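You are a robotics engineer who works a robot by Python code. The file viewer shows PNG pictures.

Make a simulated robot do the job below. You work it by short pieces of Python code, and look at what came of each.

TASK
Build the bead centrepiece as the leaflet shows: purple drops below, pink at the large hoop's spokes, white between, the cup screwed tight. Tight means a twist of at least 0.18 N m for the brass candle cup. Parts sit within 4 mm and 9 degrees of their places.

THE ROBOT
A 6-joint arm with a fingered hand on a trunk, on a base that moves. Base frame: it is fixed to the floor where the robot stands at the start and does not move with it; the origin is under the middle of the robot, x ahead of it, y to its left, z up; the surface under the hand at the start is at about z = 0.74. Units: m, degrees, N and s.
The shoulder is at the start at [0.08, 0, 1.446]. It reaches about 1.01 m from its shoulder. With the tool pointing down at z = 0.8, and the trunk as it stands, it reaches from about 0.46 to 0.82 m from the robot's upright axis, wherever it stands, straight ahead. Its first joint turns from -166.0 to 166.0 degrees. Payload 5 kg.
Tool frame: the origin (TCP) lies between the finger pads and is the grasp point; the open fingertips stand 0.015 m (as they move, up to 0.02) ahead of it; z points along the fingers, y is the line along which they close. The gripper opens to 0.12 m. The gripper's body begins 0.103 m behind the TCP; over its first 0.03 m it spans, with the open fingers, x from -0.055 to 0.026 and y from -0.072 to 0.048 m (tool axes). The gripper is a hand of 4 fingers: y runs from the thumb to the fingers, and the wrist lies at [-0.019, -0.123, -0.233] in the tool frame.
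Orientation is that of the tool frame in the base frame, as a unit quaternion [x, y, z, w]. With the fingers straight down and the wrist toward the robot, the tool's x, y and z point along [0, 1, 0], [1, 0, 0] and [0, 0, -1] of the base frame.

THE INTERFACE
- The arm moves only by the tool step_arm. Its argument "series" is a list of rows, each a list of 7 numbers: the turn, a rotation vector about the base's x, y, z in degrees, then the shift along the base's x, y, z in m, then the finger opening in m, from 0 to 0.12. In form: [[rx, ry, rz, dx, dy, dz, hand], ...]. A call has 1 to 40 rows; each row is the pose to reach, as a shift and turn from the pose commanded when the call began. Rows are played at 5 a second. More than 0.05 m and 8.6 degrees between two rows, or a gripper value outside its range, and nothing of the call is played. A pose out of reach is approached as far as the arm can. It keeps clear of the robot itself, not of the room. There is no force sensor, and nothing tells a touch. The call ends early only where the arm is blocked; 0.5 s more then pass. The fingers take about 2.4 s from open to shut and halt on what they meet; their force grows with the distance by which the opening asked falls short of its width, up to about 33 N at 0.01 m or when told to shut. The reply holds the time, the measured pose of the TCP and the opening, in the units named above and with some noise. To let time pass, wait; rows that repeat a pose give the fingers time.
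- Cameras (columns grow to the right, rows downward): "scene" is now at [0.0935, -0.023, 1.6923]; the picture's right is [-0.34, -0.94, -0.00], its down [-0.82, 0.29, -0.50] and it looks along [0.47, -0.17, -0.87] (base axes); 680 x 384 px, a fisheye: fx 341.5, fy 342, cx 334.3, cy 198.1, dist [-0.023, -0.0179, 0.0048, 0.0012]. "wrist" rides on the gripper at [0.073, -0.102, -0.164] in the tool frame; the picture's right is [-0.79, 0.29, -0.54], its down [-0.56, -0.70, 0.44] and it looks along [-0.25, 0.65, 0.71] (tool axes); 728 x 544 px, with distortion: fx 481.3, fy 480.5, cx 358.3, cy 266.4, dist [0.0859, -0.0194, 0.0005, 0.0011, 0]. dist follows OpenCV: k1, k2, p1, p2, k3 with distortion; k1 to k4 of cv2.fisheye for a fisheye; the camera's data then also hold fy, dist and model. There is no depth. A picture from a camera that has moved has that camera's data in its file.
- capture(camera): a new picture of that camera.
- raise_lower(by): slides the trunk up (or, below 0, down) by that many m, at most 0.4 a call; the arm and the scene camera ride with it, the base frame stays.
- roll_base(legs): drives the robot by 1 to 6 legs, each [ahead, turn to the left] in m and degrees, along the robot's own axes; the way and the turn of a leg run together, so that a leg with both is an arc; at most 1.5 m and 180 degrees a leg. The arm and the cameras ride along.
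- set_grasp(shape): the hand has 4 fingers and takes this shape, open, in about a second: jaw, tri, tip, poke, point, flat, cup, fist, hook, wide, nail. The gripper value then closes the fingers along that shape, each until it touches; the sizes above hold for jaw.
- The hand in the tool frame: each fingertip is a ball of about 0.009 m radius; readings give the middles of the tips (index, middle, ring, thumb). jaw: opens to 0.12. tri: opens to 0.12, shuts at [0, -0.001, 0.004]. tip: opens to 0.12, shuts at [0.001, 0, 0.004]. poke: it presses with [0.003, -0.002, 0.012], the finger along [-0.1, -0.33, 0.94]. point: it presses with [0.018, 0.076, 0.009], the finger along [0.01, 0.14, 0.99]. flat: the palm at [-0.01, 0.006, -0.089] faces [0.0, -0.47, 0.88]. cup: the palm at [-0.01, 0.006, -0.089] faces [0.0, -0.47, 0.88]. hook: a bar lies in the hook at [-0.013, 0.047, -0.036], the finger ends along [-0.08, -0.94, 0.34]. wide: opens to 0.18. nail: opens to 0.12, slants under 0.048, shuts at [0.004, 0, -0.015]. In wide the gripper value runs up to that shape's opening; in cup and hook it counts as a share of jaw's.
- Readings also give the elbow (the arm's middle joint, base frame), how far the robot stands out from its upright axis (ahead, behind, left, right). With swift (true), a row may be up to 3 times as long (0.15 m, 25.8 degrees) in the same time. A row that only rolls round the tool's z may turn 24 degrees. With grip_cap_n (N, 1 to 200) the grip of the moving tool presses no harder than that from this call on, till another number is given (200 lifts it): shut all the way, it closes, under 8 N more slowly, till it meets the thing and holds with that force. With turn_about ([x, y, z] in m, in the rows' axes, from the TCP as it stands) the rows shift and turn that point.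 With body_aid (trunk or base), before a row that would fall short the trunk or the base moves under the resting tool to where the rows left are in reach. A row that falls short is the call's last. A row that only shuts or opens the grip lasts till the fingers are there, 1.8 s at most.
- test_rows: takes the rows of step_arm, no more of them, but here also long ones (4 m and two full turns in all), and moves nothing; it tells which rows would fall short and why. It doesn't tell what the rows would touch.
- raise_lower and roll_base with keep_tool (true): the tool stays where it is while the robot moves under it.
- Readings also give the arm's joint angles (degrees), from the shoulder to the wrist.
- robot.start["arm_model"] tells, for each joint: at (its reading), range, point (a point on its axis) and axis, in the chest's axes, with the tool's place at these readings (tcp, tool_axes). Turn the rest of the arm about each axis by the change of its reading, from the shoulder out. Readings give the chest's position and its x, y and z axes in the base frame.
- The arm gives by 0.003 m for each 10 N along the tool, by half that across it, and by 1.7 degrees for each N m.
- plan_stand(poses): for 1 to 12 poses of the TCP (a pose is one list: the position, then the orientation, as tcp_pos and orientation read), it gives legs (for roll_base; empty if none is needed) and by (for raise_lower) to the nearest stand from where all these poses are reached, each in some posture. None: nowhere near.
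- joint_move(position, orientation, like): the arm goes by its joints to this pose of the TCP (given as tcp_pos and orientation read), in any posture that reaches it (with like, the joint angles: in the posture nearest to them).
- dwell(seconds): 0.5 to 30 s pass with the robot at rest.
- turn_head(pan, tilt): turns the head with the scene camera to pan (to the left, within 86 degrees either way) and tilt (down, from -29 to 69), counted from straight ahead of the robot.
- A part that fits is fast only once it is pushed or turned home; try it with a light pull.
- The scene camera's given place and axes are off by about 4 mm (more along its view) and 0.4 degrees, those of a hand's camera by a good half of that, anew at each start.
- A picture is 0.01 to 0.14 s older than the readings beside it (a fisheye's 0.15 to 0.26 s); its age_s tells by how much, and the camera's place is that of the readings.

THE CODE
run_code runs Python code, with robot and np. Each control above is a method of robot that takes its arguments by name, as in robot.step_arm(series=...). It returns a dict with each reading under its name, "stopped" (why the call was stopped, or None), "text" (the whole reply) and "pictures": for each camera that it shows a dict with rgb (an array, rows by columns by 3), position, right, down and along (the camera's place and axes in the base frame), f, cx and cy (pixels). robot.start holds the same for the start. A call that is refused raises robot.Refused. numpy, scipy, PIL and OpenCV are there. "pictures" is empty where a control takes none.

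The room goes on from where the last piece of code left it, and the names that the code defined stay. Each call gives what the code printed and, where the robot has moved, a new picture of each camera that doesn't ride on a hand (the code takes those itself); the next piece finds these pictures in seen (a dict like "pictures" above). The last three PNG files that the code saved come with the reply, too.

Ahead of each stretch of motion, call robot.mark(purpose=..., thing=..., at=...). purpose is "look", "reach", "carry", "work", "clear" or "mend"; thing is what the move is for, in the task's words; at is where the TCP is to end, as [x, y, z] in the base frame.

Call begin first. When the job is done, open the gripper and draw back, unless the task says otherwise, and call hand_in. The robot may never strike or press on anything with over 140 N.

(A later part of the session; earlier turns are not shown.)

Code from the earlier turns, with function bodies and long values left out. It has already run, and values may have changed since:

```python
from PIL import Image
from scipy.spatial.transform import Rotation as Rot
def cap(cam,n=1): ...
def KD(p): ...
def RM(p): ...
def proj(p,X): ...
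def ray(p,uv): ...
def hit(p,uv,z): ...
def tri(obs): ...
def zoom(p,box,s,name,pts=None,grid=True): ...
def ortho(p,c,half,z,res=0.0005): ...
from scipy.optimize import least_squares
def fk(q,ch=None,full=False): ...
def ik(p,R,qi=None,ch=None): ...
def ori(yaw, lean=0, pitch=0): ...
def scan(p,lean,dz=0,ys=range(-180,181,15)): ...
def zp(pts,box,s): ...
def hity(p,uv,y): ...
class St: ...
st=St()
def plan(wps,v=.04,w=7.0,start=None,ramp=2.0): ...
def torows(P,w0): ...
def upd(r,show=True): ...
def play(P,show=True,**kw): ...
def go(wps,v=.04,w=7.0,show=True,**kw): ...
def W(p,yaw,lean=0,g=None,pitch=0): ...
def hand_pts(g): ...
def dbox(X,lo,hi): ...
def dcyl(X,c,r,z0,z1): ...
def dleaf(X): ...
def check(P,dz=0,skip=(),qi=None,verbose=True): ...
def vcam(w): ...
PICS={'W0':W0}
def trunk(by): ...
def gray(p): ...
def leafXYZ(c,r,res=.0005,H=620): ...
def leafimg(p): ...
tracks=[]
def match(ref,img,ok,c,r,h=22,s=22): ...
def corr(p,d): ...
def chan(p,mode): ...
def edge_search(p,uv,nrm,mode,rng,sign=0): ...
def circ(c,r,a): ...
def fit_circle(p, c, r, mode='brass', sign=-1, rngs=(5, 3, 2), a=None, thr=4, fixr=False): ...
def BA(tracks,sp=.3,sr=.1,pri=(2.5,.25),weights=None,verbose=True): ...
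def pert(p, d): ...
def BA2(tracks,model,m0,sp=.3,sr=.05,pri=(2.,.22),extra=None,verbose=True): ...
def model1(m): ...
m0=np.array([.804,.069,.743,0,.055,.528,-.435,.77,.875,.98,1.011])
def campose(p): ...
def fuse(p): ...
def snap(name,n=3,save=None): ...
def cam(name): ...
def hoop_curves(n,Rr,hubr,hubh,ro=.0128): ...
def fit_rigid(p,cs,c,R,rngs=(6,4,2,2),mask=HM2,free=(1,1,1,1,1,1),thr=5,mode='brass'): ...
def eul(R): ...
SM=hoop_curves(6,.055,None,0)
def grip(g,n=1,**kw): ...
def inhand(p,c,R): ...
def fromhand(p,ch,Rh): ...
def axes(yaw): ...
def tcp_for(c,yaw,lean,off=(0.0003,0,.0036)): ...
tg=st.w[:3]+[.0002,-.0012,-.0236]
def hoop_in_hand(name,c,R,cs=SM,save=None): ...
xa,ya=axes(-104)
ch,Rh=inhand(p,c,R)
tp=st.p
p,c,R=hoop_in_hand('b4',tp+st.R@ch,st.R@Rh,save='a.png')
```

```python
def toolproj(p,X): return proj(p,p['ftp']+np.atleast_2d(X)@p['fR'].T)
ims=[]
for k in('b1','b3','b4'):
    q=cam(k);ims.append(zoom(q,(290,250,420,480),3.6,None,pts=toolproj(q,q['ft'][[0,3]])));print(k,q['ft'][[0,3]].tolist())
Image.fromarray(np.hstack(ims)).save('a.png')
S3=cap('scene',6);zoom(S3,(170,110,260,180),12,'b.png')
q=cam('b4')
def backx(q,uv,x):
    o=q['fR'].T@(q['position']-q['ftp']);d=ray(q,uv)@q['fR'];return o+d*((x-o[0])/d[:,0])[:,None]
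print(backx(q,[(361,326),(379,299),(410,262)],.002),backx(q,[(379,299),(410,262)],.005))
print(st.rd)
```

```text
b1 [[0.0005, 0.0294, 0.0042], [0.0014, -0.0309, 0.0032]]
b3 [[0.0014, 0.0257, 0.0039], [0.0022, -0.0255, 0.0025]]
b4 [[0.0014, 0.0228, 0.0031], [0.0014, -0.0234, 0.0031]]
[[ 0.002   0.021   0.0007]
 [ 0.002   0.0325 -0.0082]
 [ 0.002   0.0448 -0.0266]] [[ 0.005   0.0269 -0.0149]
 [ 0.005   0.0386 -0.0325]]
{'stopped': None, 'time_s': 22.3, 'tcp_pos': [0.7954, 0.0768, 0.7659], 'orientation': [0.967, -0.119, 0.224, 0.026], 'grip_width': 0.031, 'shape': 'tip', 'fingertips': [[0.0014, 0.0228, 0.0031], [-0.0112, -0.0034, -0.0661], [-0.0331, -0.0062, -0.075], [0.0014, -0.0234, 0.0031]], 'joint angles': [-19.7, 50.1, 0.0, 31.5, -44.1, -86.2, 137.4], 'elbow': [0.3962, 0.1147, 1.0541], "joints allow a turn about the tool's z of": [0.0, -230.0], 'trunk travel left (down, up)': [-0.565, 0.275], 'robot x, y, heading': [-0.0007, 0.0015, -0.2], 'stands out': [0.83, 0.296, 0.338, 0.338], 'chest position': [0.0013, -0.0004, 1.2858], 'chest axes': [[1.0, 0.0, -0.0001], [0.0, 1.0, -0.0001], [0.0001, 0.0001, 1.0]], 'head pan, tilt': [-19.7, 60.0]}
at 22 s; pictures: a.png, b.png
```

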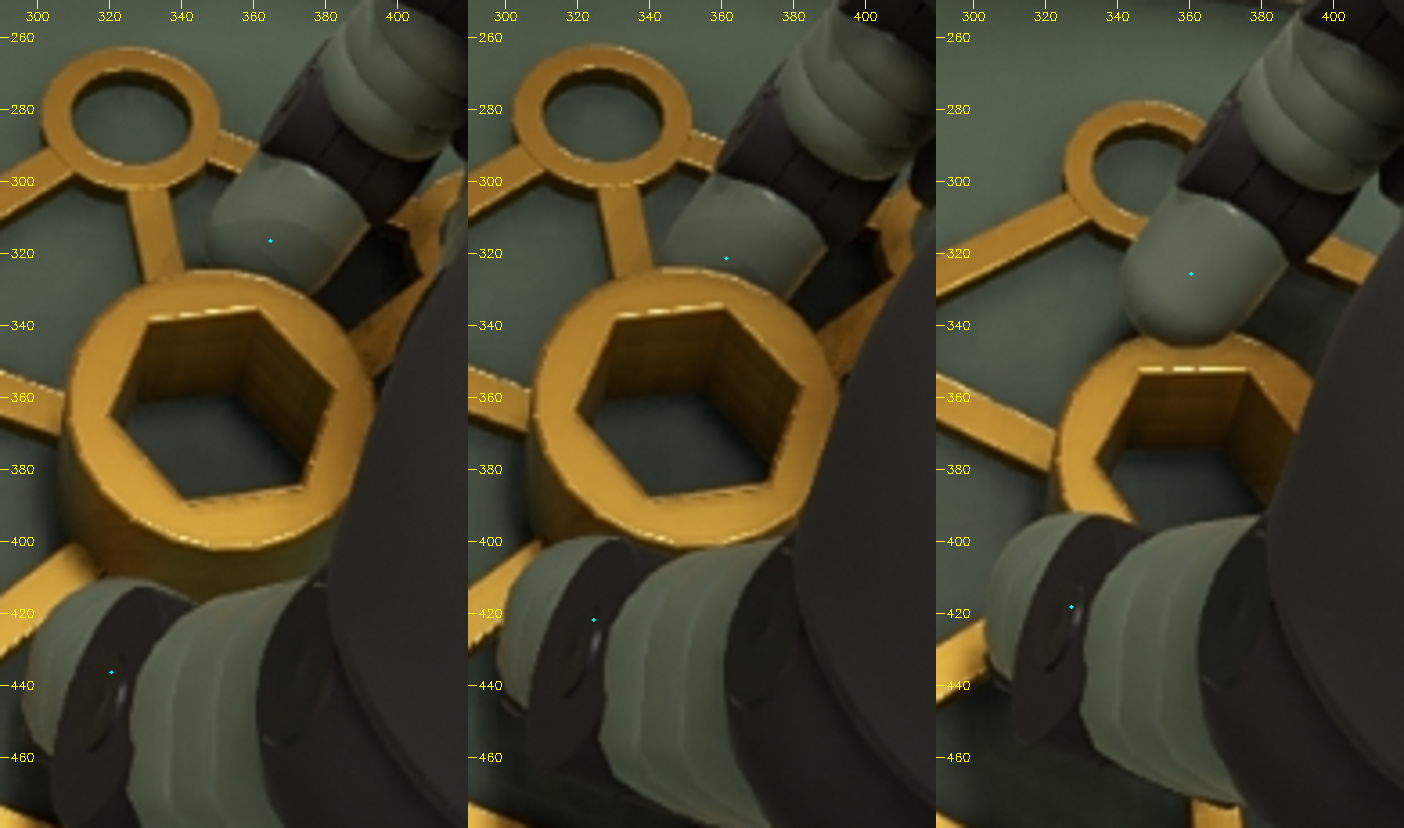

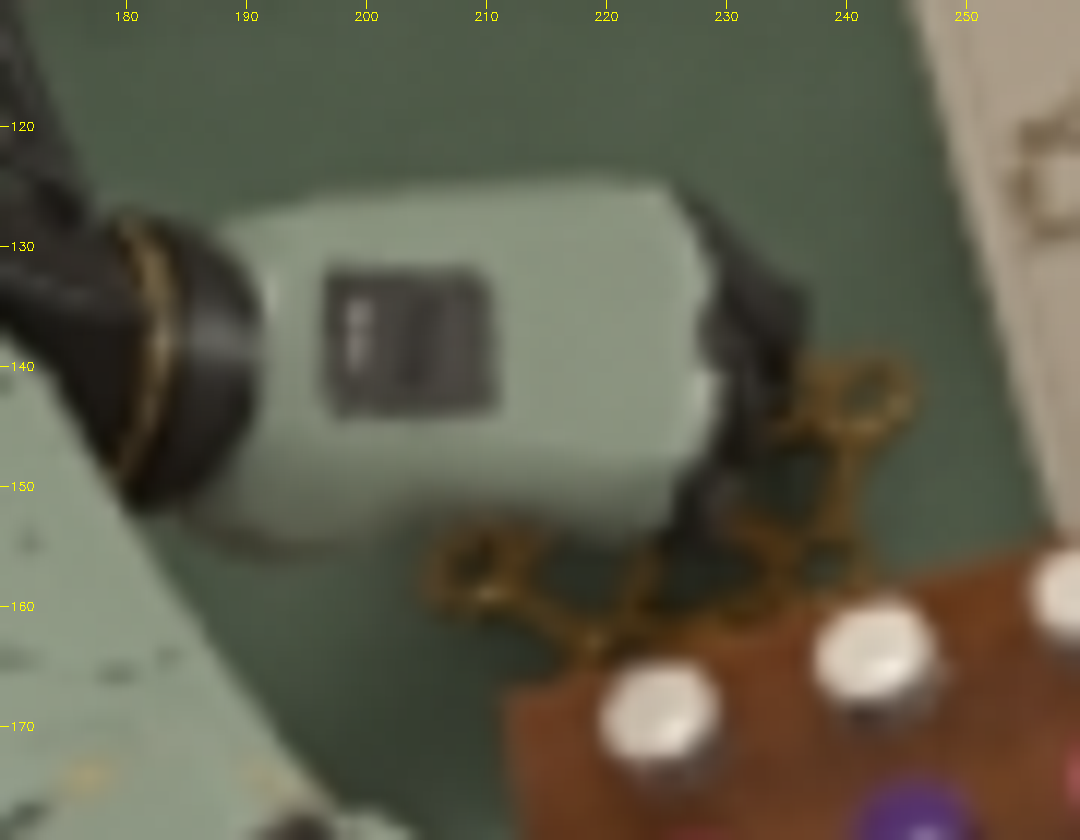

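```python
robot.mark(purpose='mend',thing='small hoop',at=[.789,.076,.756])
go([W(st.w[:3]+[0,0,.008],-103,-26,.04),W((.790,.085,.805),-83,-20,.055)],v=.025,grip_cap_n=200)
r=robot.set_grasp(shape='tri');st.w[6]=.12;upd(r);print(r['fingertips'])
p,c,R=hoop_in_hand('b5',c,R,save='a.png')
```

```text
t 24.2 tcp [0.79   0.0868 0.8053] err mm [0.  1.8 0.3] deg [-0.15 -0.09 -0.16] grip 0.0549 chest 1.2858 stopped None
t 25.1 tcp [0.7899 0.0867 0.8051] err mm [-0.1  1.7  0.1] deg [-0.13 -0.08 -0.27] grip 0.1119 chest 1.2858 stopped None
[[0.0099, 0.0673, 0.0046], [-0.0112, 0.0654, 0.0056], [-0.0331, -0.0076, -0.0662], [-0.0001, -0.0686, 0.0015]]
b5 [0.7874 0.0775 0.741 ] [  0.35  -0.41 -20.85] 0.19 109 tips rel hoop (along, across, up) mm [[59.1, 14.3, 63.5], [-76.8, 4.6, 62.6]]
at 25 s; pictures: scene, a.png
```

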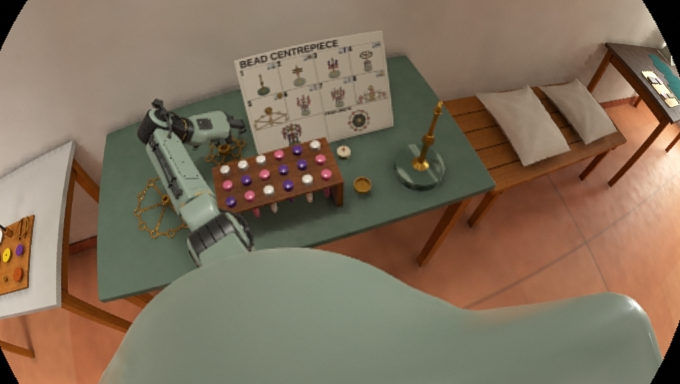

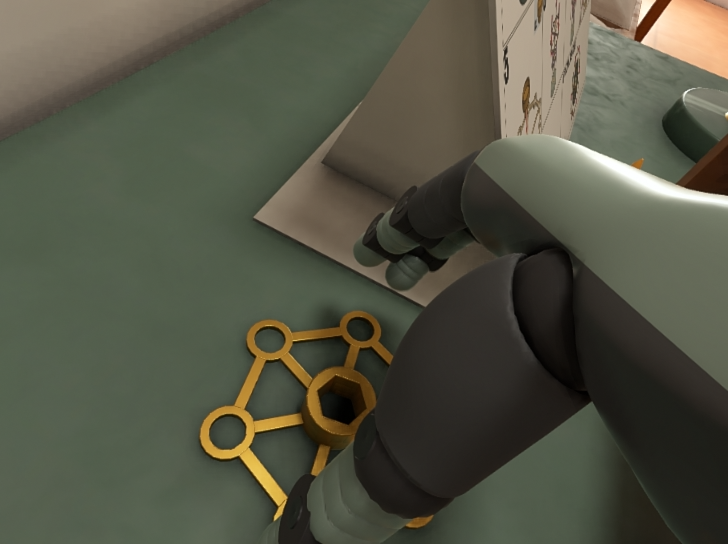

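```python
def fit_ball(p,X,r,a,rngs=(5,3,2),mode='rgb',fixr=False,sign=0,thr=3):
    # outline of a ball: returns the ray to its centre and its angular radius
    d=X-p['position'];D=np.linalg.norm(d);d=d/D;al=np.arcsin(r/D)
    for rng in rngs:
        e1=p['right']-d*(d@p['right']);e1/=np.linalg.norm(e1);e2=np.cross(d,e1)
        dirs=np.cos(al)*d+np.sin(al)*(np.outer(np.cos(a),e1)+np.outer(np.sin(a),e2))
        uv=proj(p,p['position']+dirs);n=uv-proj(p,p['position']+d);n/=np.linalg.norm(n,axis=1,keepdims=True)
        e,g=edge_search(p,uv,n,mode,rng,sign);k=g>thr
        if k.sum()<6: return d,al,9,0,uv
        rs=ray(p,e[k])
        def f(x):
            dd=d+x[0]*e1/480+x[1]*e2/480;dd/=np.linalg.norm(dd);return (np.arccos(np.clip(rs@dd,-1,1))-al)*480-(0 if fixr else x[2])
        s=least_squares(f,[0,0,0],loss='cauchy',f_scale=.3);d=d+s.x[0]*e1/480+s.x[1]*e2/480;d/=np.linalg.norm(d);al+=0 if fixr else s.x[2]/480
    return d,al,np.median(np.abs(s.fun)),int(k.sum()),e[k]
FT=[]
for k in('a6','a8','a9','b4','b5'):
    q=cam(k);X=q['ftp']+q['fR']@q['ft'][0]
    d,al,res,n,e=fit_ball(q,X,.009,np.radians(np.linspace(45,195,40)));uv=proj(q,q['position']+d)[0]
    print(k,uv,proj(q,X)[0],'r',np.sin(al)*np.linalg.norm(X-q['position']),res,n);FT.append((k,q['ft'][0],uv))
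def ftres(md):
    o=[]
    for k,f,uv in FT:
        q=corr(PICS[k],md);o.append((proj(q,q['ftp']+q['fR']@f)[0]-uv)/1.5)
    return np.concatenate(o)
import inspect
def BA3(tracks,model,m0,sp=.35,sr=.04,pri=(2.,2.,4.,.22,.22,.22),extra=None):
    keys=sorted({k for t in tracks for k in t}|{o[0] for o in model(m0)});nk=len(keys);nm=len(m0)
    idx={k:np.array([i for i,t in enumerate(tracks) if k in t],int) for k in keys};uvs={k:np.array([t[k] for t in tracks if k in t]) for k in keys}
    def cams(x): return {k:corr(pert(PICS[k],x[6+6*j:12+6*j]),x[:6]) for j,k in enumerate(keys)}
    def f(x):
        C=cams(x);m=x[6+6*nk:]/1000+m0;r=[]
        if tracks:
            A=np.zeros((len(tracks),3,3));b=np.zeros((len(tracks),3))
            for k in keys:
                if len(idx[k]): d=ray(C[k],uvs[k]);M=np.eye(3)-d[:,:,None]*d[:,None,:];A[idx[k]]+=M;b[idx[k]]+=M@C[k]['position']
            X=np.linalg.solve(A,b[...,None])[...,0]
            r=[((proj(C[k],X[idx[k]])-uvs[k])/.3).ravel() for k in keys if len(idx[k])]
        r+=[(proj(C[k],X_)[0]-uv)/sg for k,X_,uv,sg in model(m)]
        r=np.concatenate(r);r=np.sign(r)*np.sqrt(4*np.log1p(r*r/4))
        return np.r_[r,x[:6]/np.array(pri),(x[6:6+6*nk].reshape(-1,6)/np.r_[[sp]*3,[sr]*3]).ravel(),ftres(x[:6]),[] if extra is None else extra(m)]
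    s=least_squares(f,np.zeros(6+6*nk+nm),x_scale=np.r_[[1,1,1,.1,.1,.1]*(nk+1),[1]*nm],jac='3-point')
    cov=np.linalg.pinv(s.jac.T@s.jac);sd=np.sqrt(np.diag(cov));C=cams(s.x);m=s.x[6+6*nk:]/1000+m0
    print('cost',round(s.cost,1),'mount',s.x[:6].round(2),'+-',sd[:6].round(2));print('model',m,'+-mm',sd[6+6*nk:].round(2))
    return s.x[:6],C,m
MDa,_,ma=BA3(tracks,model1,m0,extra=lambda m:[(m[4]-.055)/.0003])
MDb,_,mb=BA3(tracks,model1,m0,extra=lambda m:[(m[4]-.055)/.0003,(m[2]-.7452)/.001])
```

```text
a6 [367.1673 310.0187] [368.2969 307.9682] r 0.00857291613885046 0.16961879206965041 32
a8 [358.6344 329.284 ] [358.1784 326.3937] r 0.008359689640875648 0.19286473732823067 34
a9 [366.9271 310.5633] [368.629 308.431] r 0.008240417102766236 0.22937033286218064 36
b4 [359.5705 327.1425] [360.3075 325.4288] r 0.008702386158199207 0.1546304971290356 35
b5 [369.6577 249.912 ] [370.1179 250.3918] r 0.00868536686504773 0.03239522434052765 40
cost 20.6 mount [ 0.75 -0.69 -1.12 -0.11  0.11  0.09] +- [0.4  0.51 2.15 0.07 0.05 0.07]
model [ 0.8043  0.0689  0.7429 -0.0173  0.055   0.5303 -0.4345  0.7686  0.8739  0.9791  1.0108] +-mm [0.44 1.18 1.42 1.57 0.12 1.07 0.85 2.24 1.82 1.63 1.6 ]
cost 21.5 mount [ 0.72 -1.06 -3.27 -0.13  0.12  0.14] +- [0.41 0.43 1.43 0.07 0.05 0.06]
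model [ 0.8042  0.07    0.7444 -0.0182  0.055   0.5294 -0.4337  0.7698  0.8752  0.9805  1.0122] +-mm [0.43 0.84 0.82 1.42 0.11 0.84 0.62 2.06 1.55 1.25 1.18]
at 25 s; pictures: none, as the robot has not moved
```

```python
MD=MDb
def hoop_in_hand(name,c,R,cs=SM,save=None,ids=(0,1,3),new=True):
    p=snap(name,save=save) if new else cam(name);c,R,res,n,E=fit_rigid(p,cs,c,R,rngs=(8,6,4,2,2))
    Y=Rot.from_euler('z',st.w[3],degrees=True).as_matrix();tips=p['ftp']+p['ft'][list(ids)]@p['fR'].T
    print(name,c,eul(R),round(res,2),n,'tips rel (along, across, up) mm',((tips-c)@Y*1000).round(1).tolist())
    return p,c,R
p,c,R=hoop_in_hand('b5',c,R,new=False)
tg=tcp_for([c[0],c[1],.7565],-81,-19,off=(-.0003,0,.004));print(tg)
e0=np.array([0,.0017,.0005])
go([W(tg-e0+[0,.002,.028],-81,-19,.07),W(tg-e0+[0,0,.008],-81,-19,.05)],v=.015)
p,c,R=hoop_in_hand('b6',c,R,save='a.png');print(st.rd['fingertips'])
```

```text
b5 [0.7874 0.0782 0.7432] [  0.36  -0.39 -20.89] 0.17 109 tips rel (along, across, up) mm [[59.7, 14.2, 61.2], [57.8, -5.3, 53.1], [-76.2, 4.6, 60.4]]
[0.7864 0.078  0.7604]
t 29.5 tcp [0.7855 0.0781 0.769 ] err mm [-0.9  1.8  1.1] deg [ 0.06 -0.17 -0.27] grip 0.05 chest 1.2858 stopped None
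b6 [0.7869 0.0781 0.7449] [  0.03  -0.06 -20.88] 0.24 108 tips rel (along, across, up) mm [[32.1, 11.0, 23.0], [33.1, -9.8, 15.9], [-35.2, -0.2, 21.0]]
[[0.0112, 0.0321, 0.0048], [-0.0108, 0.0332, 0.0047], [-0.0329, -0.0079, -0.0669], [-0.0003, -0.0351, 0.003]]
at 29 s; pictures: scene, a.png
```

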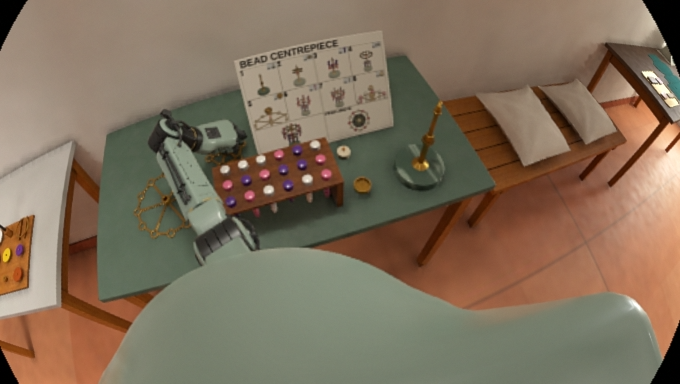

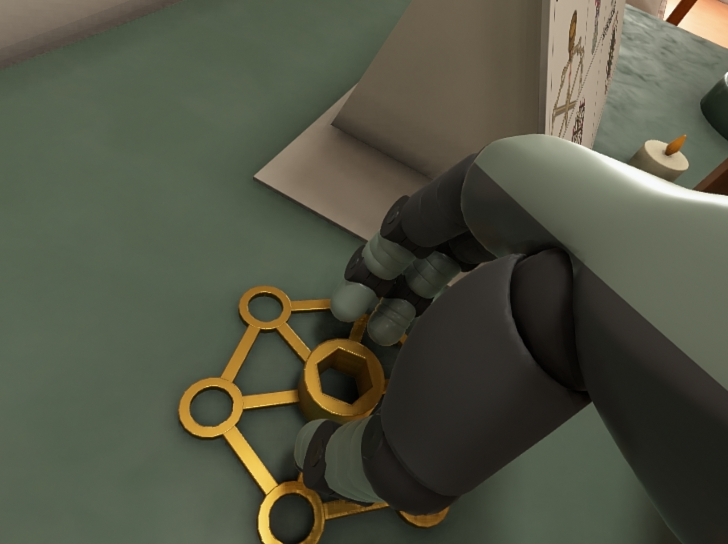

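```python
go([W(st.w[:3]+[-.0002,0,-.0088],-81,-19,.044)],v=.01)
p,c,R=hoop_in_hand('b7',c,R)
grip(.02,1,grip_cap_n=20);print(st.rd['fingertips'])
p,c,R=hoop_in_hand('b8',c,R,save='a.png')
```

```text
t 30.6 tcp [0.7863 0.0781 0.7599] err mm [0.1 1.8 0.8] deg [ 0.06 -0.17 -0.27] grip 0.044 chest 1.2858 stopped None
b7 [0.7874 0.0785 0.7438] [  0.35  -0.37 -20.85] 0.21 104 tips rel (along, across, up) mm [[30.7, 11.1, 15.9], [30.2, -9.2, 7.9], [-32.2, -0.1, 13.2]]
t 31.9 tcp [0.7865 0.0779 0.7595] err mm [0.3 1.6 0.4] deg [ 0.06 -0.17 -0.27] grip 0.0294 chest 1.2858 stopped None
[[0.0112, 0.0218, 0.0037], [-0.0122, 0.0227, 0.0045], [-0.0323, -0.0089, -0.0721], [-0.0006, -0.0245, 0.0027]]
b8 [0.7871 0.079  0.744 ] [  0.18  -0.   -21.27] 0.23 107 tips rel (along, across, up) mm [[22.7, 11.3, 15.8], [23.5, -10.5, 7.3], [-23.7, 0.0, 12.9]]
at 32 s; pictures: scene, a.png
```

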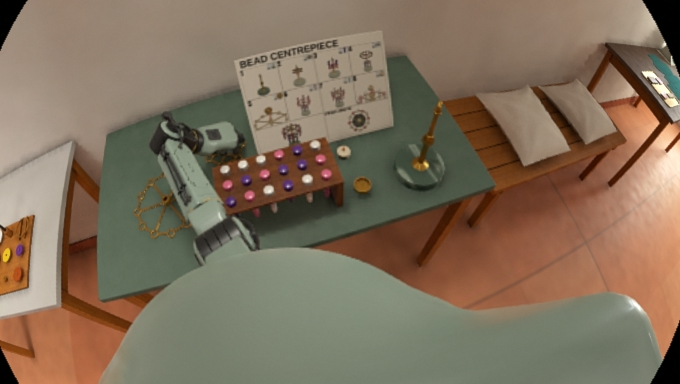

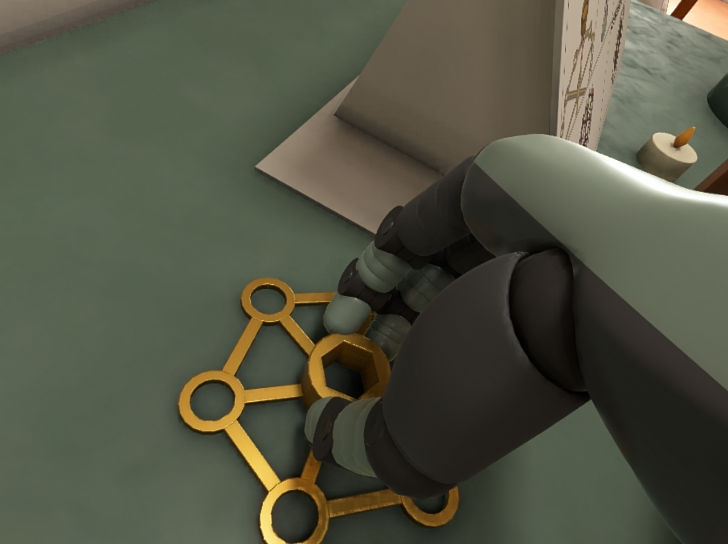

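```python
robot.mark(purpose='carry',thing='small hoop',at=[.528,-.435,.89])
ch,Rh=inhand(p,c,R);print(ch)
go([W(st.w[:3]+[0,0,.012],-81,-19)],v=.008)
p,c,R=hoop_in_hand('b9',st.p+st.R@ch,st.R@Rh,save='a.png');print(inhand(p,c,R)[0],st.rd['fingertips'])
```

```text
[-0.0048 -0.0008  0.0149]
t 33.2 tcp [0.7868 0.0769 0.7716] err mm [0.6 0.6 0.5] deg [ 0.06 -0.17 -0.27] grip 0.0245 chest 1.2858 stopped None
b9 [0.7824 0.0772 0.7466] [ -2.17  -0.47 -32.61] 0.22 117 tips rel (along, across, up) mm [[12.0, 14.0, 27.4], [20.5, -5.5, 16.8], [-15.4, 6.0, 24.8]]
[-0.012  -0.0002  0.0228] [[0.0103, 0.0117, 0.0015], [-0.0116, 0.0203, 0.0051], [-0.0328, -0.005, -0.0779], [0.0018, -0.0157, 0.0013]]
at 33 s; pictures: scene, a.png
```

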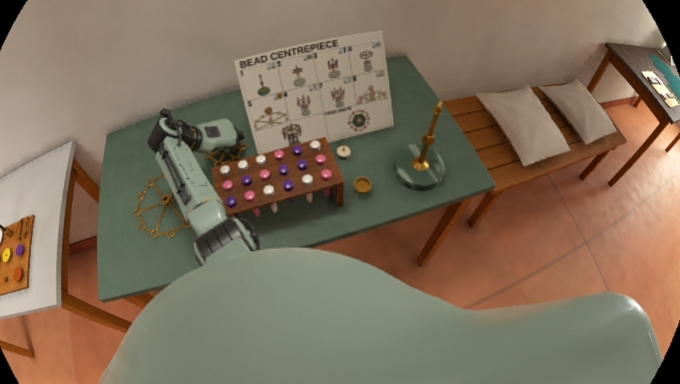

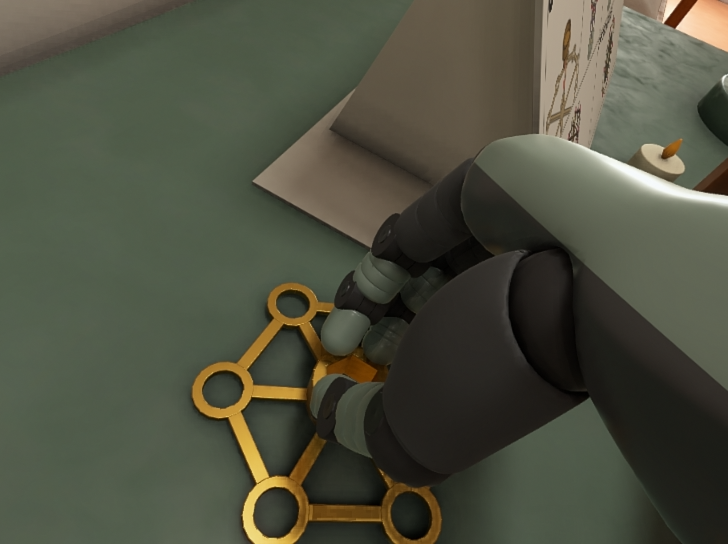

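```python
ims=[]
for k in('b7','b8','b9'):
    q=cam(k);ims.append(zoom(q,(290,260,420,480),3.6,None,pts=toolproj(q,q['ft'][[0,1,3]])));print(k,q['ft'][[0,1,3]].tolist())
Image.fromarray(np.hstack(ims)).save('a.png')
q=snap('b10');print(np.abs(q['rgb'].astype(int)-PICS['b9']['rgb']).mean(), q['position']-cam('b9')['position'])
g=(255*(q['rgb']/255.)**.55).astype(np.uint8)
zoom(g,(290,270,440,440),7,'b.png')
```

```text
b7 [[0.0113, 0.0306, 0.0042], [-0.0106, 0.0302, 0.0051], [-0.0005, -0.0323, 0.0032]]
b8 [[0.0112, 0.0218, 0.0037], [-0.0122, 0.0227, 0.0045], [-0.0006, -0.0245, 0.0027]]
b9 [[0.0103, 0.0117, 0.0015], [-0.0116, 0.0203, 0.0051], [0.0018, -0.0157, 0.0013]]
2.400258059954751 [0. 0. 0.]
at 33 s; pictures: a.png, b.png
```

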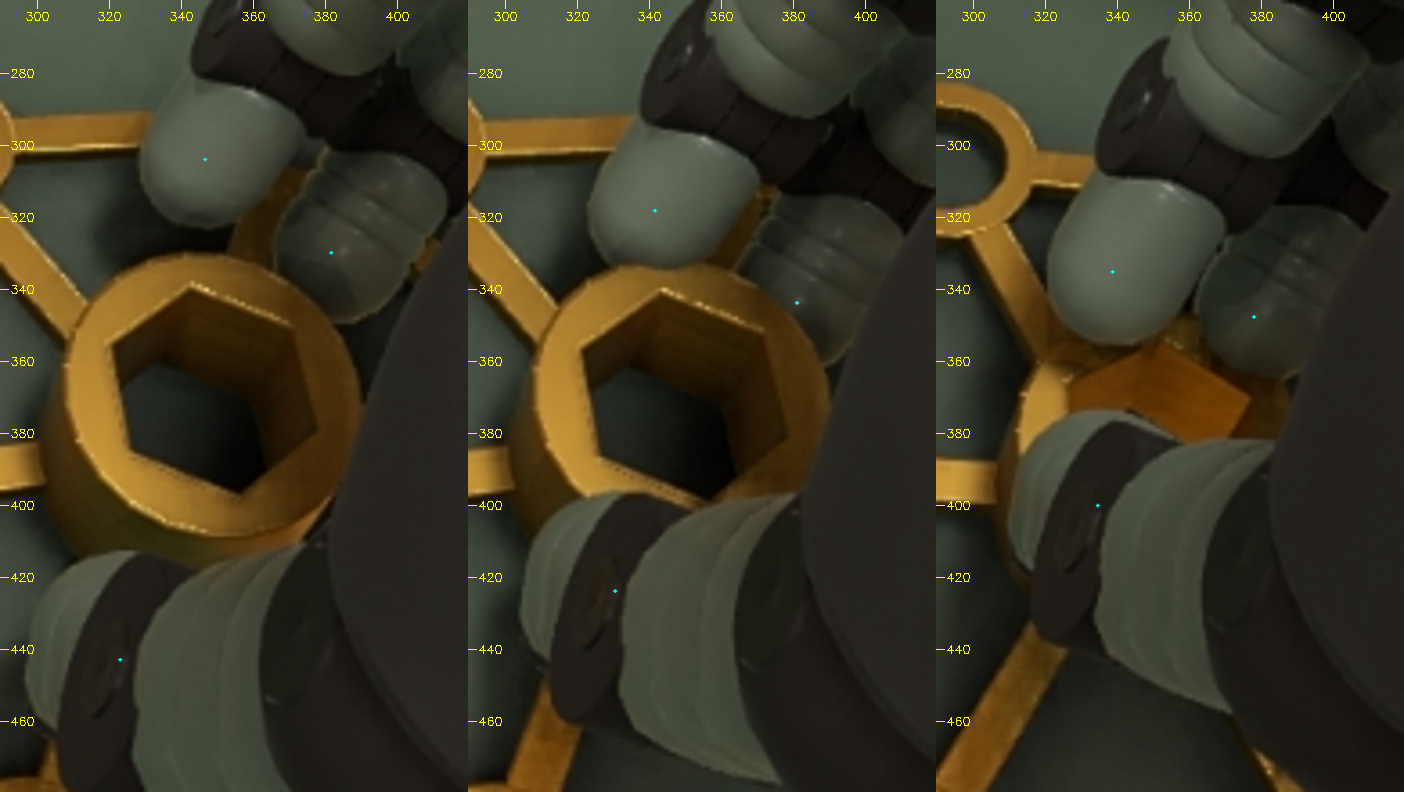

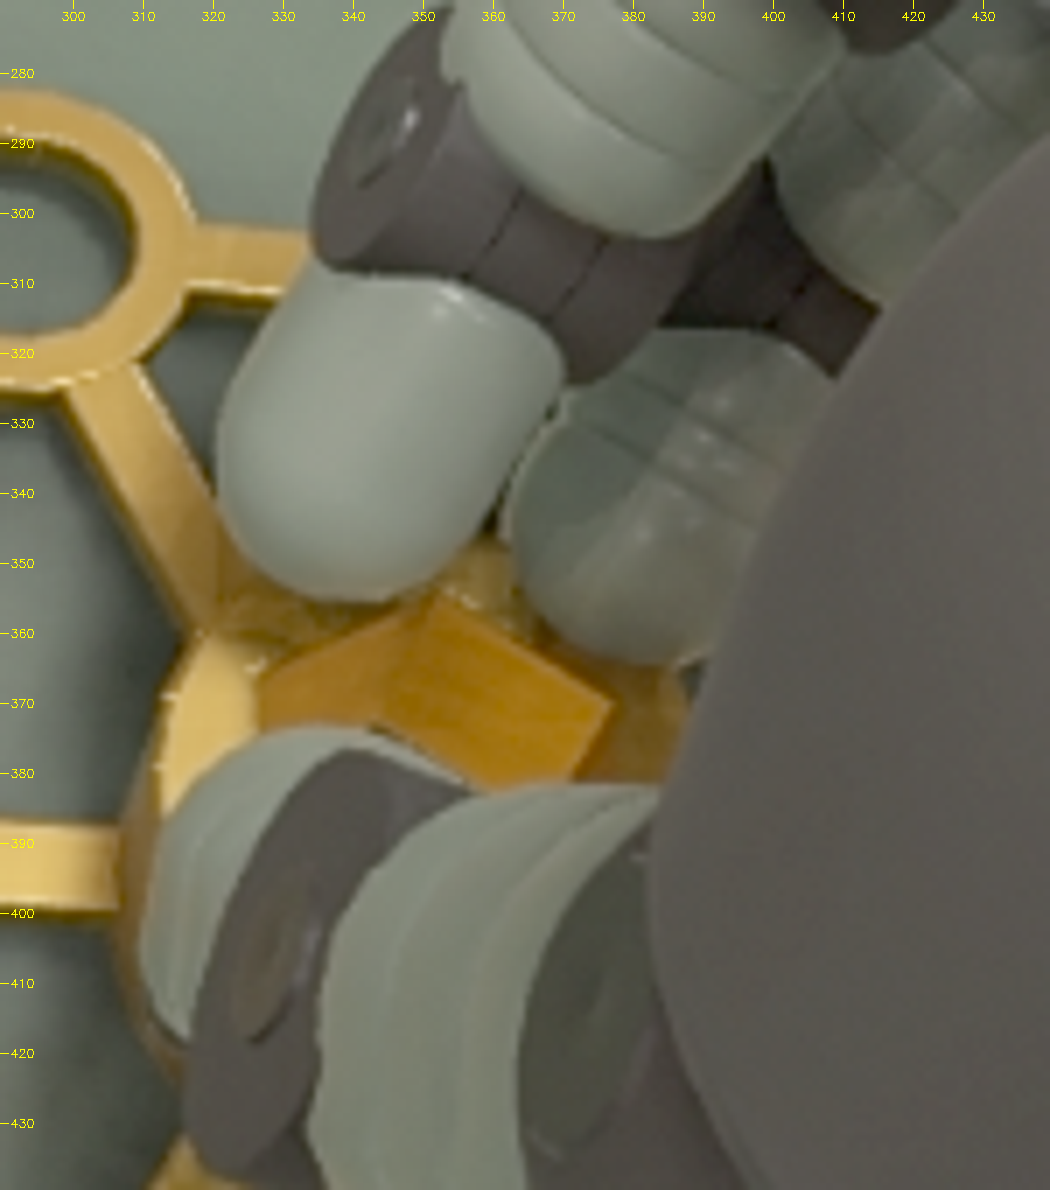

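```python
def overlay(k,md,c,R,box=(310,290,420,410),s=6):
    q=corr(PICS[k],md);c,R,res,n,E=fit_rigid(q,SM,c,R,rngs=(8,6,4,2,2))
    a=np.linspace(0,2*np.pi,60);pts=[circ([0,0,.016],.018,a)@R.T+c,circ([0,0,.016],.0137,np.radians(np.arange(30,390,60)))@R.T+c]
    out=[]
    for i in(0,1,3):
        X=q['ftp']+q['fR']@q['ft'][i];L=R.T@(X-c);out.append((round(np.hypot(*L[:2])*1e3,1),round(L[2]*1e3,1)))
        h=L[2]-.016
        if abs(h)<.0087 and i<3:
            cc=circ([L[0],L[1],.016],np.sqrt(.0087**2-h*h),a);cc=cc[np.hypot(cc[:,0],cc[:,1])<.018];pts.append(cc@R.T+c)
    print(k,md[2],'radial, up',out,c)
    g=dict(q);g['rgb']=(255*(q['rgb']/255.)**.55).astype(np.uint8)
    return zoom(g,box,s,None,pts=proj(q,np.concatenate(pts)))
c9,R9=c.copy(),R.copy()
c8,R8=np.array([0.7871,0.079,0.744]),Rot.from_euler('z',-21.27,degrees=True).as_matrix()
md2=MDb+np.array([0,1.2,5.5,0,0,0])
Image.fromarray(np.vstack([np.hstack([overlay('b9',md,c9,R9) for md in(MDb,md2)]),np.hstack([overlay('b8',md,c8,R8) for md in(MDb,md2)])])).save('a.png')
```

```text
b9 -3.26768483542788 radial, up [(np.float64(18.7), np.float64(27.3)), (np.float64(21.9), np.float64(16.0)), (np.float64(15.6), np.float64(25.5))] [0.7824 0.0772 0.7466]
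b9 2.23231516457212 radial, up [(np.float64(17.3), np.float64(32.2)), (np.float64(19.3), np.float64(21.0)), (np.float64(18.2), np.float64(30.5))] [0.7823 0.0744 0.7417]
b8 -3.26768483542788 radial, up [(np.float64(25.3), np.float64(15.7)), (np.float64(25.7), np.float64(7.3)), (np.float64(23.7), np.float64(12.8))] [0.7871 0.079  0.7441]
b8 2.23231516457212 radial, up [(np.float64(23.1), np.float64(20.6)), (np.float64(23.0), np.float64(12.2)), (np.float64(26.5), np.float64(17.7))] [0.787  0.0762 0.7392]
at 33 s; pictures: a.png
```

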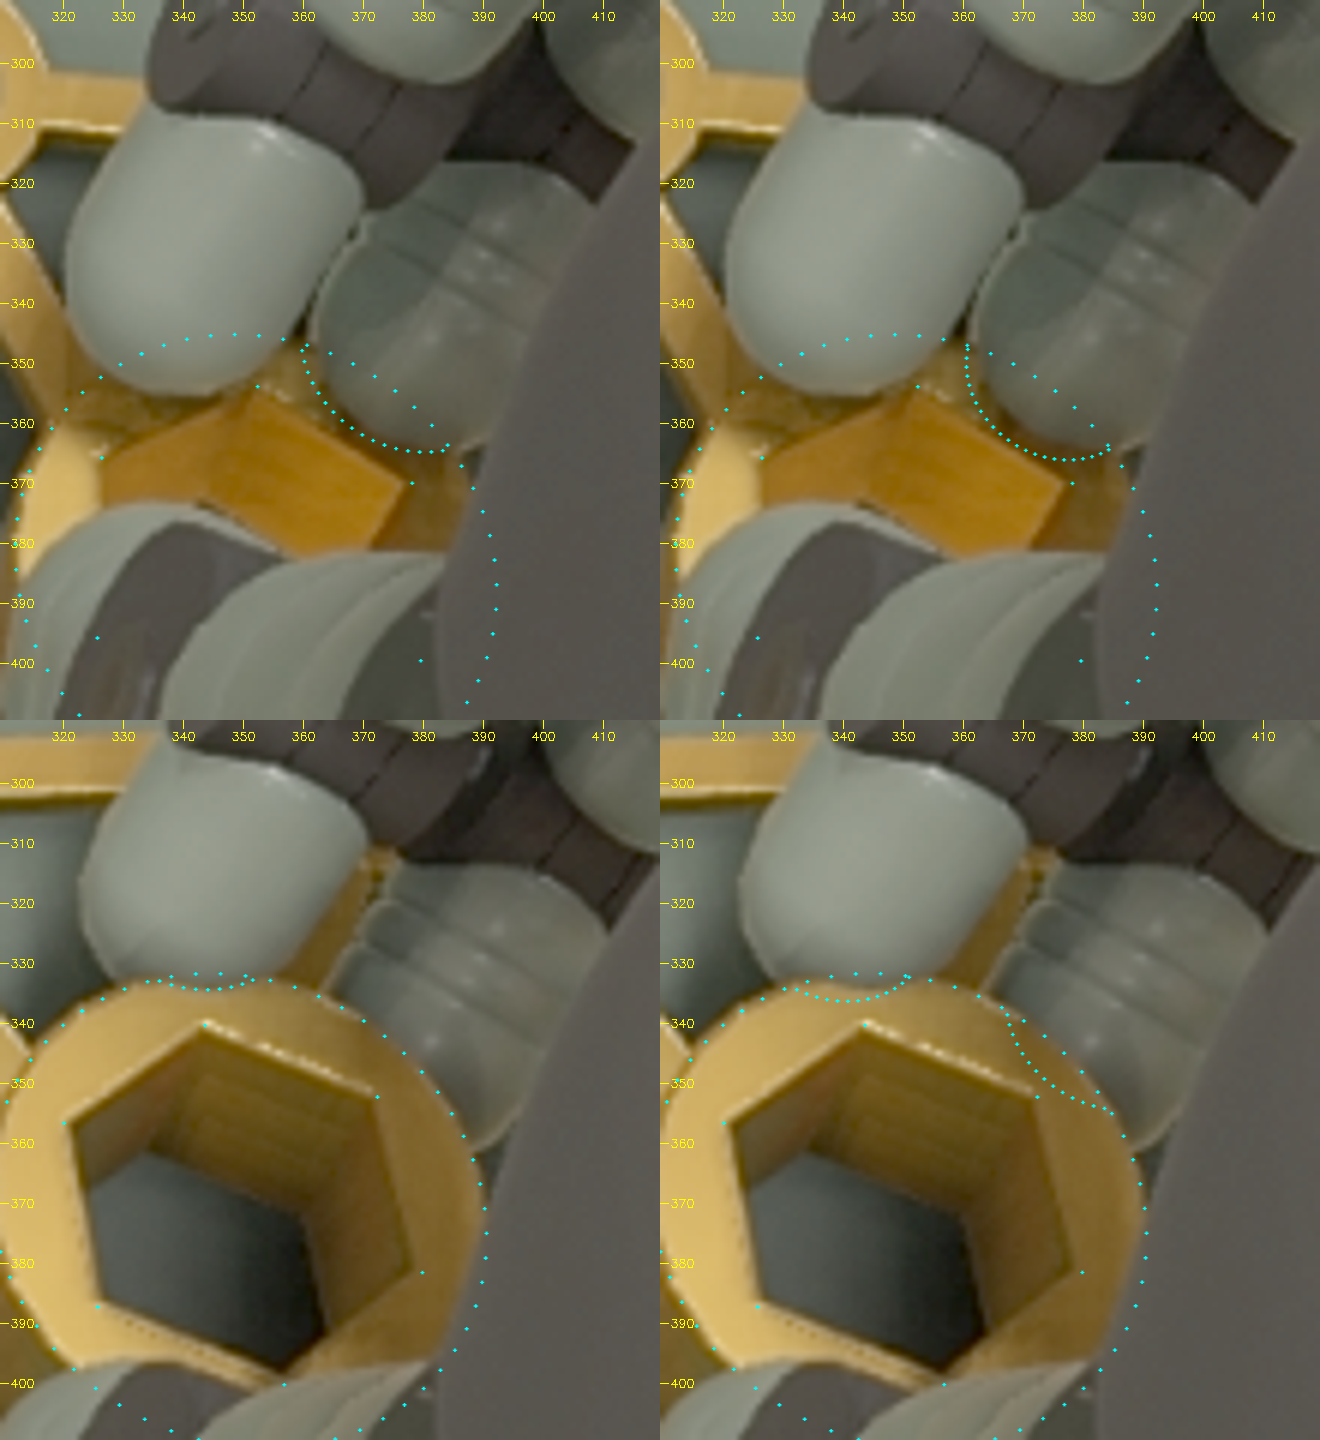

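```python
upd(robot.dwell(seconds=1.0))
p,c,R=hoop_in_hand('b11',c9,R9,save='a.png');print(inhand(p,c,R)[0],st.rd['fingertips'])
```

```text
t 34.2 tcp [0.7868 0.0769 0.7738] err mm [0.6 0.6 2.7] deg [ 0.06 -0.17 -0.27] grip 0.0195 chest 1.2858 stopped None
b11 [0.7826 0.0811 0.745 ] [  0.     0.01 -31.81] 0.24 110 tips rel (along, across, up) mm [[21.7, 15.4, 28.6], [22.3, -5.8, 20.6], [-14.0, 5.3, 26.3]]
[-0.0128 -0.0042  0.0257] [[0.0113, 0.0173, 0.0038], [-0.0114, 0.018, 0.0043], [-0.0324, -0.0064, -0.0752], [0.0008, -0.0183, 0.0026]]
at 34 s; pictures: scene, a.png
```

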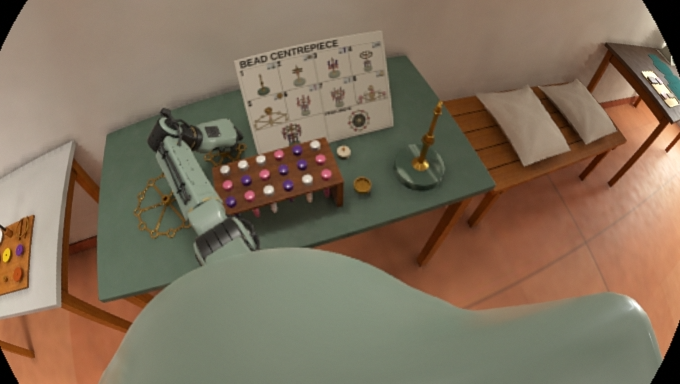

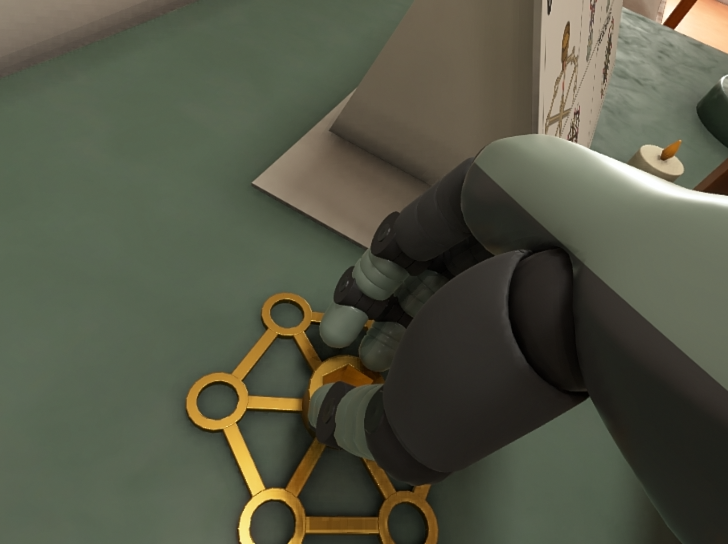

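```python
for k,q in PICS.items():
    if 'ft' in q: print(k,'cmd g',round(q['w'][6],3),'lean',q['w'][4],'z',q['ftp'][2].round(4),'err',((q['ftp']-q['w'][:3])*1000).round(1),(q['ft']*1000).round(1).tolist())
# ball outlines of index and middle in many pictures: their spacing and size give the distance from the camera
for k in('b5','b6','b7','b11'):
    q=cam(k)
    for i in(0,1):
        X=q['ftp']+q['fR']@q['ft'][i]
        d,al,res,n,e=fit_ball(q,X,.0087,np.radians(np.linspace(60,195,40)));print(k,i,proj(q,q['position']+d)[0]-proj(q,X)[0],'r',round(np.sin(al)*np.linalg.norm(X-q['position'])*1e3,2),round(res,2),n)
```

```text
a6 cmd g 0.052 lean -30.0 z 0.7559 err [-0.2  1.3  1.1] [[-0.1, 35.2, 4.7], [-11.6, -3.8, -56.2], [-32.4, -8.1, -65.1], [0.6, -35.9, 3.0]]
a7 cmd g 0.029 lean -30.0 z 0.7558 err [-0.3  1.3  1. ] [[0.8, 25.3, 4.0], [-10.7, -4.4, -66.8], [-33.2, -6.8, -75.1], [-0.7, -25.5, 2.8]]
a8 cmd g 0.029 lean -30.0 z 0.8422 err [-0.2  2.1  2.2] [[1.3, 23.3, 5.3], [-10.7, -5.0, -56.9], [-33.3, -8.7, -66.1], [-0.1, -24.9, 4.0]]
a9 cmd g 0.054 lean -26.0 z 0.7774 err [-0.1  1.6  2. ] [[-0.3, 35.0, 4.6], [-10.4, -3.6, -56.1], [-33.1, -8.9, -64.1], [0.7, -37.7, 2.3]]
b1 cmd g 0.046 lean -26.0 z 0.7551 err [0.9 2.2 3.3] [[0.5, 29.4, 4.2], [-11.9, -4.2, -56.1], [-32.7, -7.8, -65.9], [1.4, -30.9, 3.2]]
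b2 cmd g 0.042 lean -26.0 z 0.7547 err [2.5 2.  4.2] [[1.5, 27.3, 4.0], [-11.8, -4.2, -62.8], [-32.9, -8.2, -72.5], [1.7, -27.2, 3.1]]
b3 cmd g 0.024 lean -26.0 z 0.7547 err [2.1 2.2 4.2] [[1.4, 25.7, 3.9], [-11.2, -3.6, -65.1], [-33.1, -6.2, -75.0], [2.2, -25.5, 2.5]]
b4 cmd g 0.024 lean -26.0 z 0.7663 err [0.  1.6 2.8] [[1.4, 22.8, 3.1], [-11.2, -3.4, -66.1], [-33.1, -6.2, -75.0], [1.4, -23.4, 3.1]]
b5 cmd g 0.12 lean -20.0 z 0.8052 err [0.2 1.2 0.2] [[9.9, 67.3, 4.6], [-11.2, 65.4, 5.6], [-33.1, -7.6, -66.2], [-0.1, -68.6, 1.5]]
b6 cmd g 0.05 lean -19.0 z 0.7688 err [-0.5  1.7  0.9] [[11.2, 32.1, 4.8], [-10.8, 33.2, 4.7], [-32.9, -7.9, -66.9], [-0.3, -35.1, 3.0]]
b7 cmd g 0.044 lean -19.0 z 0.76 err [0.4 2.  1. ] [[11.3, 30.6, 4.2], [-10.6, 30.2, 5.1], [-32.6, -7.9, -66.6], [-0.5, -32.3, 3.2]]
b8 cmd g 0.02 lean -19.0 z 0.7597 err [0.6 1.8 0.6] [[11.2, 21.8, 3.7], [-12.2, 22.7, 4.5], [-32.3, -8.9, -72.1], [-0.6, -24.5, 2.7]]
b9 cmd g 0.02 lean -19.0 z 0.7721 err [-0.   1.2  1. ] [[10.3, 11.7, 1.5], [-11.6, 20.3, 5.1], [-32.8, -5.0, -77.9], [1.8, -15.7, 1.3]]
b10 cmd g 0.02 lean -19.0 z 0.7721 err [-0.   1.2  1. ] [[10.3, 11.7, 1.5], [-11.6, 20.3, 5.1], [-32.8, -5.0, -77.9], [1.8, -15.7, 1.3]]
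b11 cmd g 0.02 lean -19.0 z 0.7735 err [0.7 1.1 2.4] [[11.3, 17.3, 3.8], [-11.4, 18.0, 4.3], [-32.4, -6.4, -75.2], [0.8, -18.3, 2.6]]
b5 0 [ 0.0027 -2.2419] r 8.61 0.03 40
b5 1 [ 5.9409 -3.6884] r 10.3 0.22 31
b6 0 [0.5404 1.9988] r 8.42 0.03 40
b6 1 [1.7081 1.7143] r 9.21 0.07 40
b7 0 [-0.1946  1.3512] r 8.47 0.04 40
b7 1 [ 12.1845 -12.0763] r 14.95 0.42 22
b11 0 [-0.0846  2.8295] r 8.57 0.12 40
b11 1 [1.1454 0.0635] r 9.32 0.19 40
at 34 s; pictures: none, as the robot has not moved
```

```python
MD=MDb+np.array([0,.1,.6,0,0,0])
p,c,R=hoop_in_hand('b11',c,R,new=False)
yw=-61.8;pt=2.5
def tcp_for(c,yaw,lean,off=(0,0,.004),pitch=0): return np.array(c)-ori(yaw,lean,pitch)@np.array(off)
tg=tcp_for([c[0],c[1],c[2]+.0115],yw,0,(0,-.001,.0037),pt);print(tg)
P=plan([W(st.w[:3]+[0,0,.008],-76,-14,.034,.6),W(tg+[0,-.0015,.014],-64,-2,.05,2.2),W(tg+[0,-.0015,.006],yw,0,.05,pt)],v=.015,w=5)
check(P)
robot.mark(purpose='mend',thing='small hoop',at=list(tg))
play(P,grip_cap_n=200)
p,c,R=hoop_in_hand('c1',c,R,save='a.png');print(st.rd['fingertips'])
```

```text
b11 [0.7827 0.0808 0.7445] [ -0.     0.02 -31.81] 0.24 110 tips rel (along, across, up) mm [[21.3, 15.5, 29.1], [21.9, -5.8, 21.1], [-14.3, 5.3, 26.8]]
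[0.7831 0.0801 0.7597]
n 8 ik 0.0 {'table': (0.0113, 7, 4), 'rack': (0.0312, 0, 16), 'leaf': (0.0243, 3, 11), 'post': (0.4768, 3, 20)} qmin [-17.  38.   0.  49. -39. -87.  80.] qmax [-16.  43.   0.  59. -38. -85. 103.]
t 36.2 tcp [0.7823 0.0802 0.7666] err mm [-0.8  1.6  0.9] deg [-0.1   0.01  0.04] grip 0.046 chest 1.2858 stopped None
c1 [0.7824 0.0809 0.7433] [  0.1    0.06 -31.83] 0.23 136 tips rel (along, across, up) mm [[35.2, 12.2, 19.9], [35.6, -11.2, 19.1], [-33.5, -0.5, 17.2]]
[[0.0122, 0.0341, 0.0044], [-0.0112, 0.0344, 0.0053], [-0.0324, -0.008, -0.065], [-0.0004, -0.0347, 0.0042]]
at 36 s; pictures: scene, a.png
```

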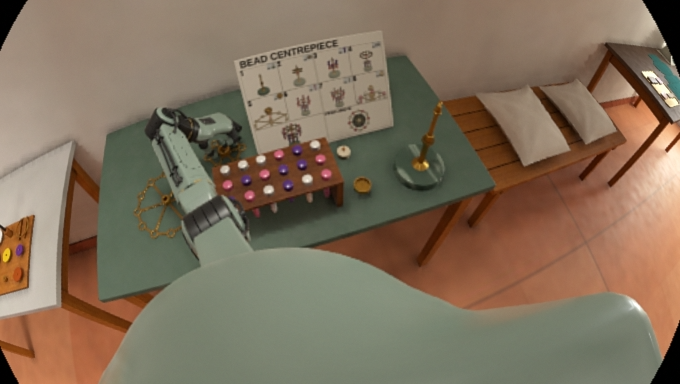

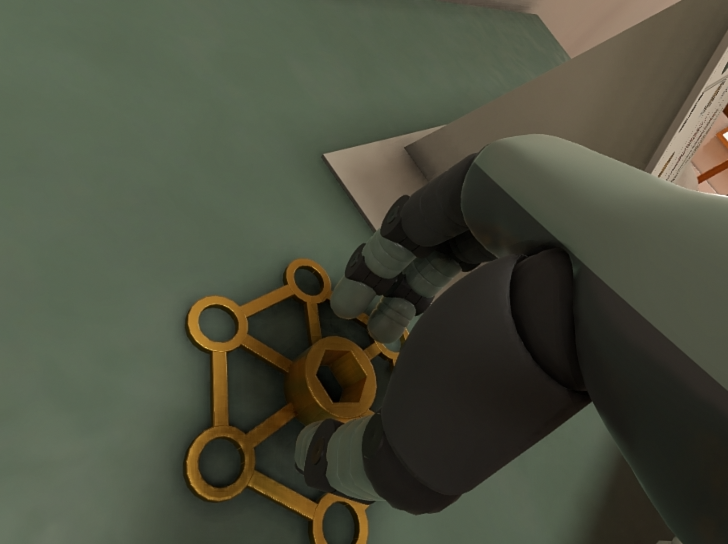

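```python
go([W(st.w[:3]+[0,0,-.0072],yw,0,.044,pt)],v=.01)
p,c,R=hoop_in_hand('c2',c,R);print(st.rd['fingertips'])
grip(.02,1,grip_cap_n=15);print(st.rd['fingertips'])
p,c,R=hoop_in_hand('c3',c,R,save='a.png')
```

```text
t 37.0 tcp [0.7821 0.0807 0.759 ] err mm [-1.   2.1  0.5] deg [-0.1   0.01  0.04] grip 0.0439 chest 1.2858 stopped None
c2 [0.7818 0.0811 0.7436] [ -0.07   0.   -31.84] 0.24 132 tips rel (along, across, up) mm [[31.2, 11.3, 12.1], [32.5, -11.7, 12.4], [-32.4, -0.1, 10.0]]
[[0.0111, 0.0304, 0.0053], [-0.0119, 0.0316, 0.0051], [-0.0324, -0.008, -0.065], [-0.0003, -0.0333, 0.0046]]
t 39.1 tcp [0.7826 0.08   0.7613] err mm [-0.5  1.4  2.8] deg [ 0.04 -0.07  0.04] grip 0.0292 chest 1.2858 stopped None
[[0.0123, 0.0212, 0.0047], [-0.0115, 0.0209, 0.0046], [-0.0329, -0.0057, -0.0767], [0.0001, -0.0244, 0.0038]]
c3 [0.7833 0.0784 0.7452] [ -0.54   0.84 -31.71] 0.25 127 tips rel (along, across, up) mm [[20.1, 12.5, 11.7], [19.8, -11.3, 11.8], [-25.5, 0.3, 10.7]]
at 39 s; pictures: scene, a.png
```

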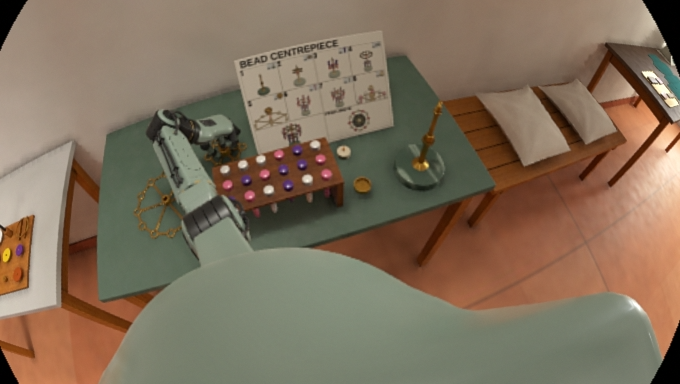

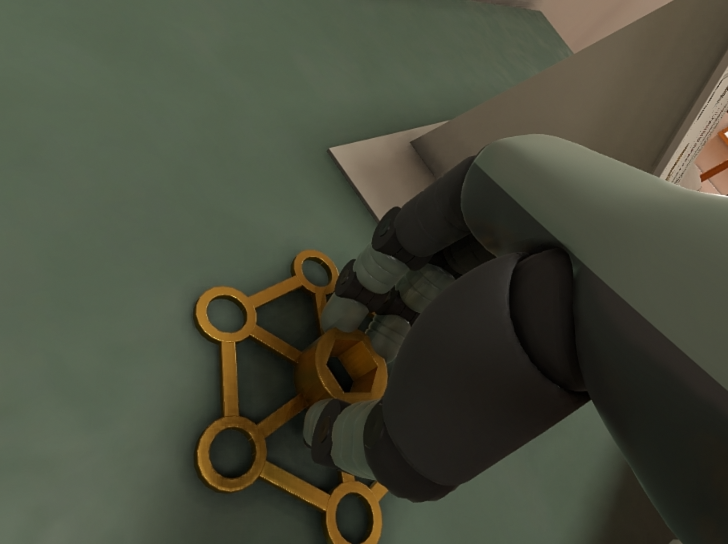

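```python
robot.mark(purpose='carry',thing='small hoop',at=[.528,-.435,.92])
ch,Rh=inhand(p,c,R);print(ch)
go([W(st.w[:3]+[0,0,.015],yw,0,None,pt)],v=.01)
p,c,R=hoop_in_hand('c4',st.p+st.R@ch,st.R@Rh,save='a.png');print(inhand(p,c,R)[0],st.rd['fingertips'])
```

```text
[-0.0002  0.0006  0.0155]
t 40.2 tcp [0.7842 0.0809 0.7767] err mm [1.1 2.3 3.2] deg [ 0.04 -0.07  0.04] grip 0.0289 chest 1.2858 stopped None
c4 [0.7841 0.0796 0.7605] [  0.44   0.85 -31.39] 0.24 130 tips rel (along, across, up) mm [[20.0, 12.2, 11.9], [20.7, -10.7, 11.9], [-25.6, 0.0, 10.8]]
[0.     0.0007 0.0157] [[0.0123, 0.0212, 0.0047], [-0.0106, 0.0219, 0.0047], [-0.0327, -0.0053, -0.078], [0.0001, -0.0244, 0.0038]]
at 40 s; pictures: scene, a.png
```

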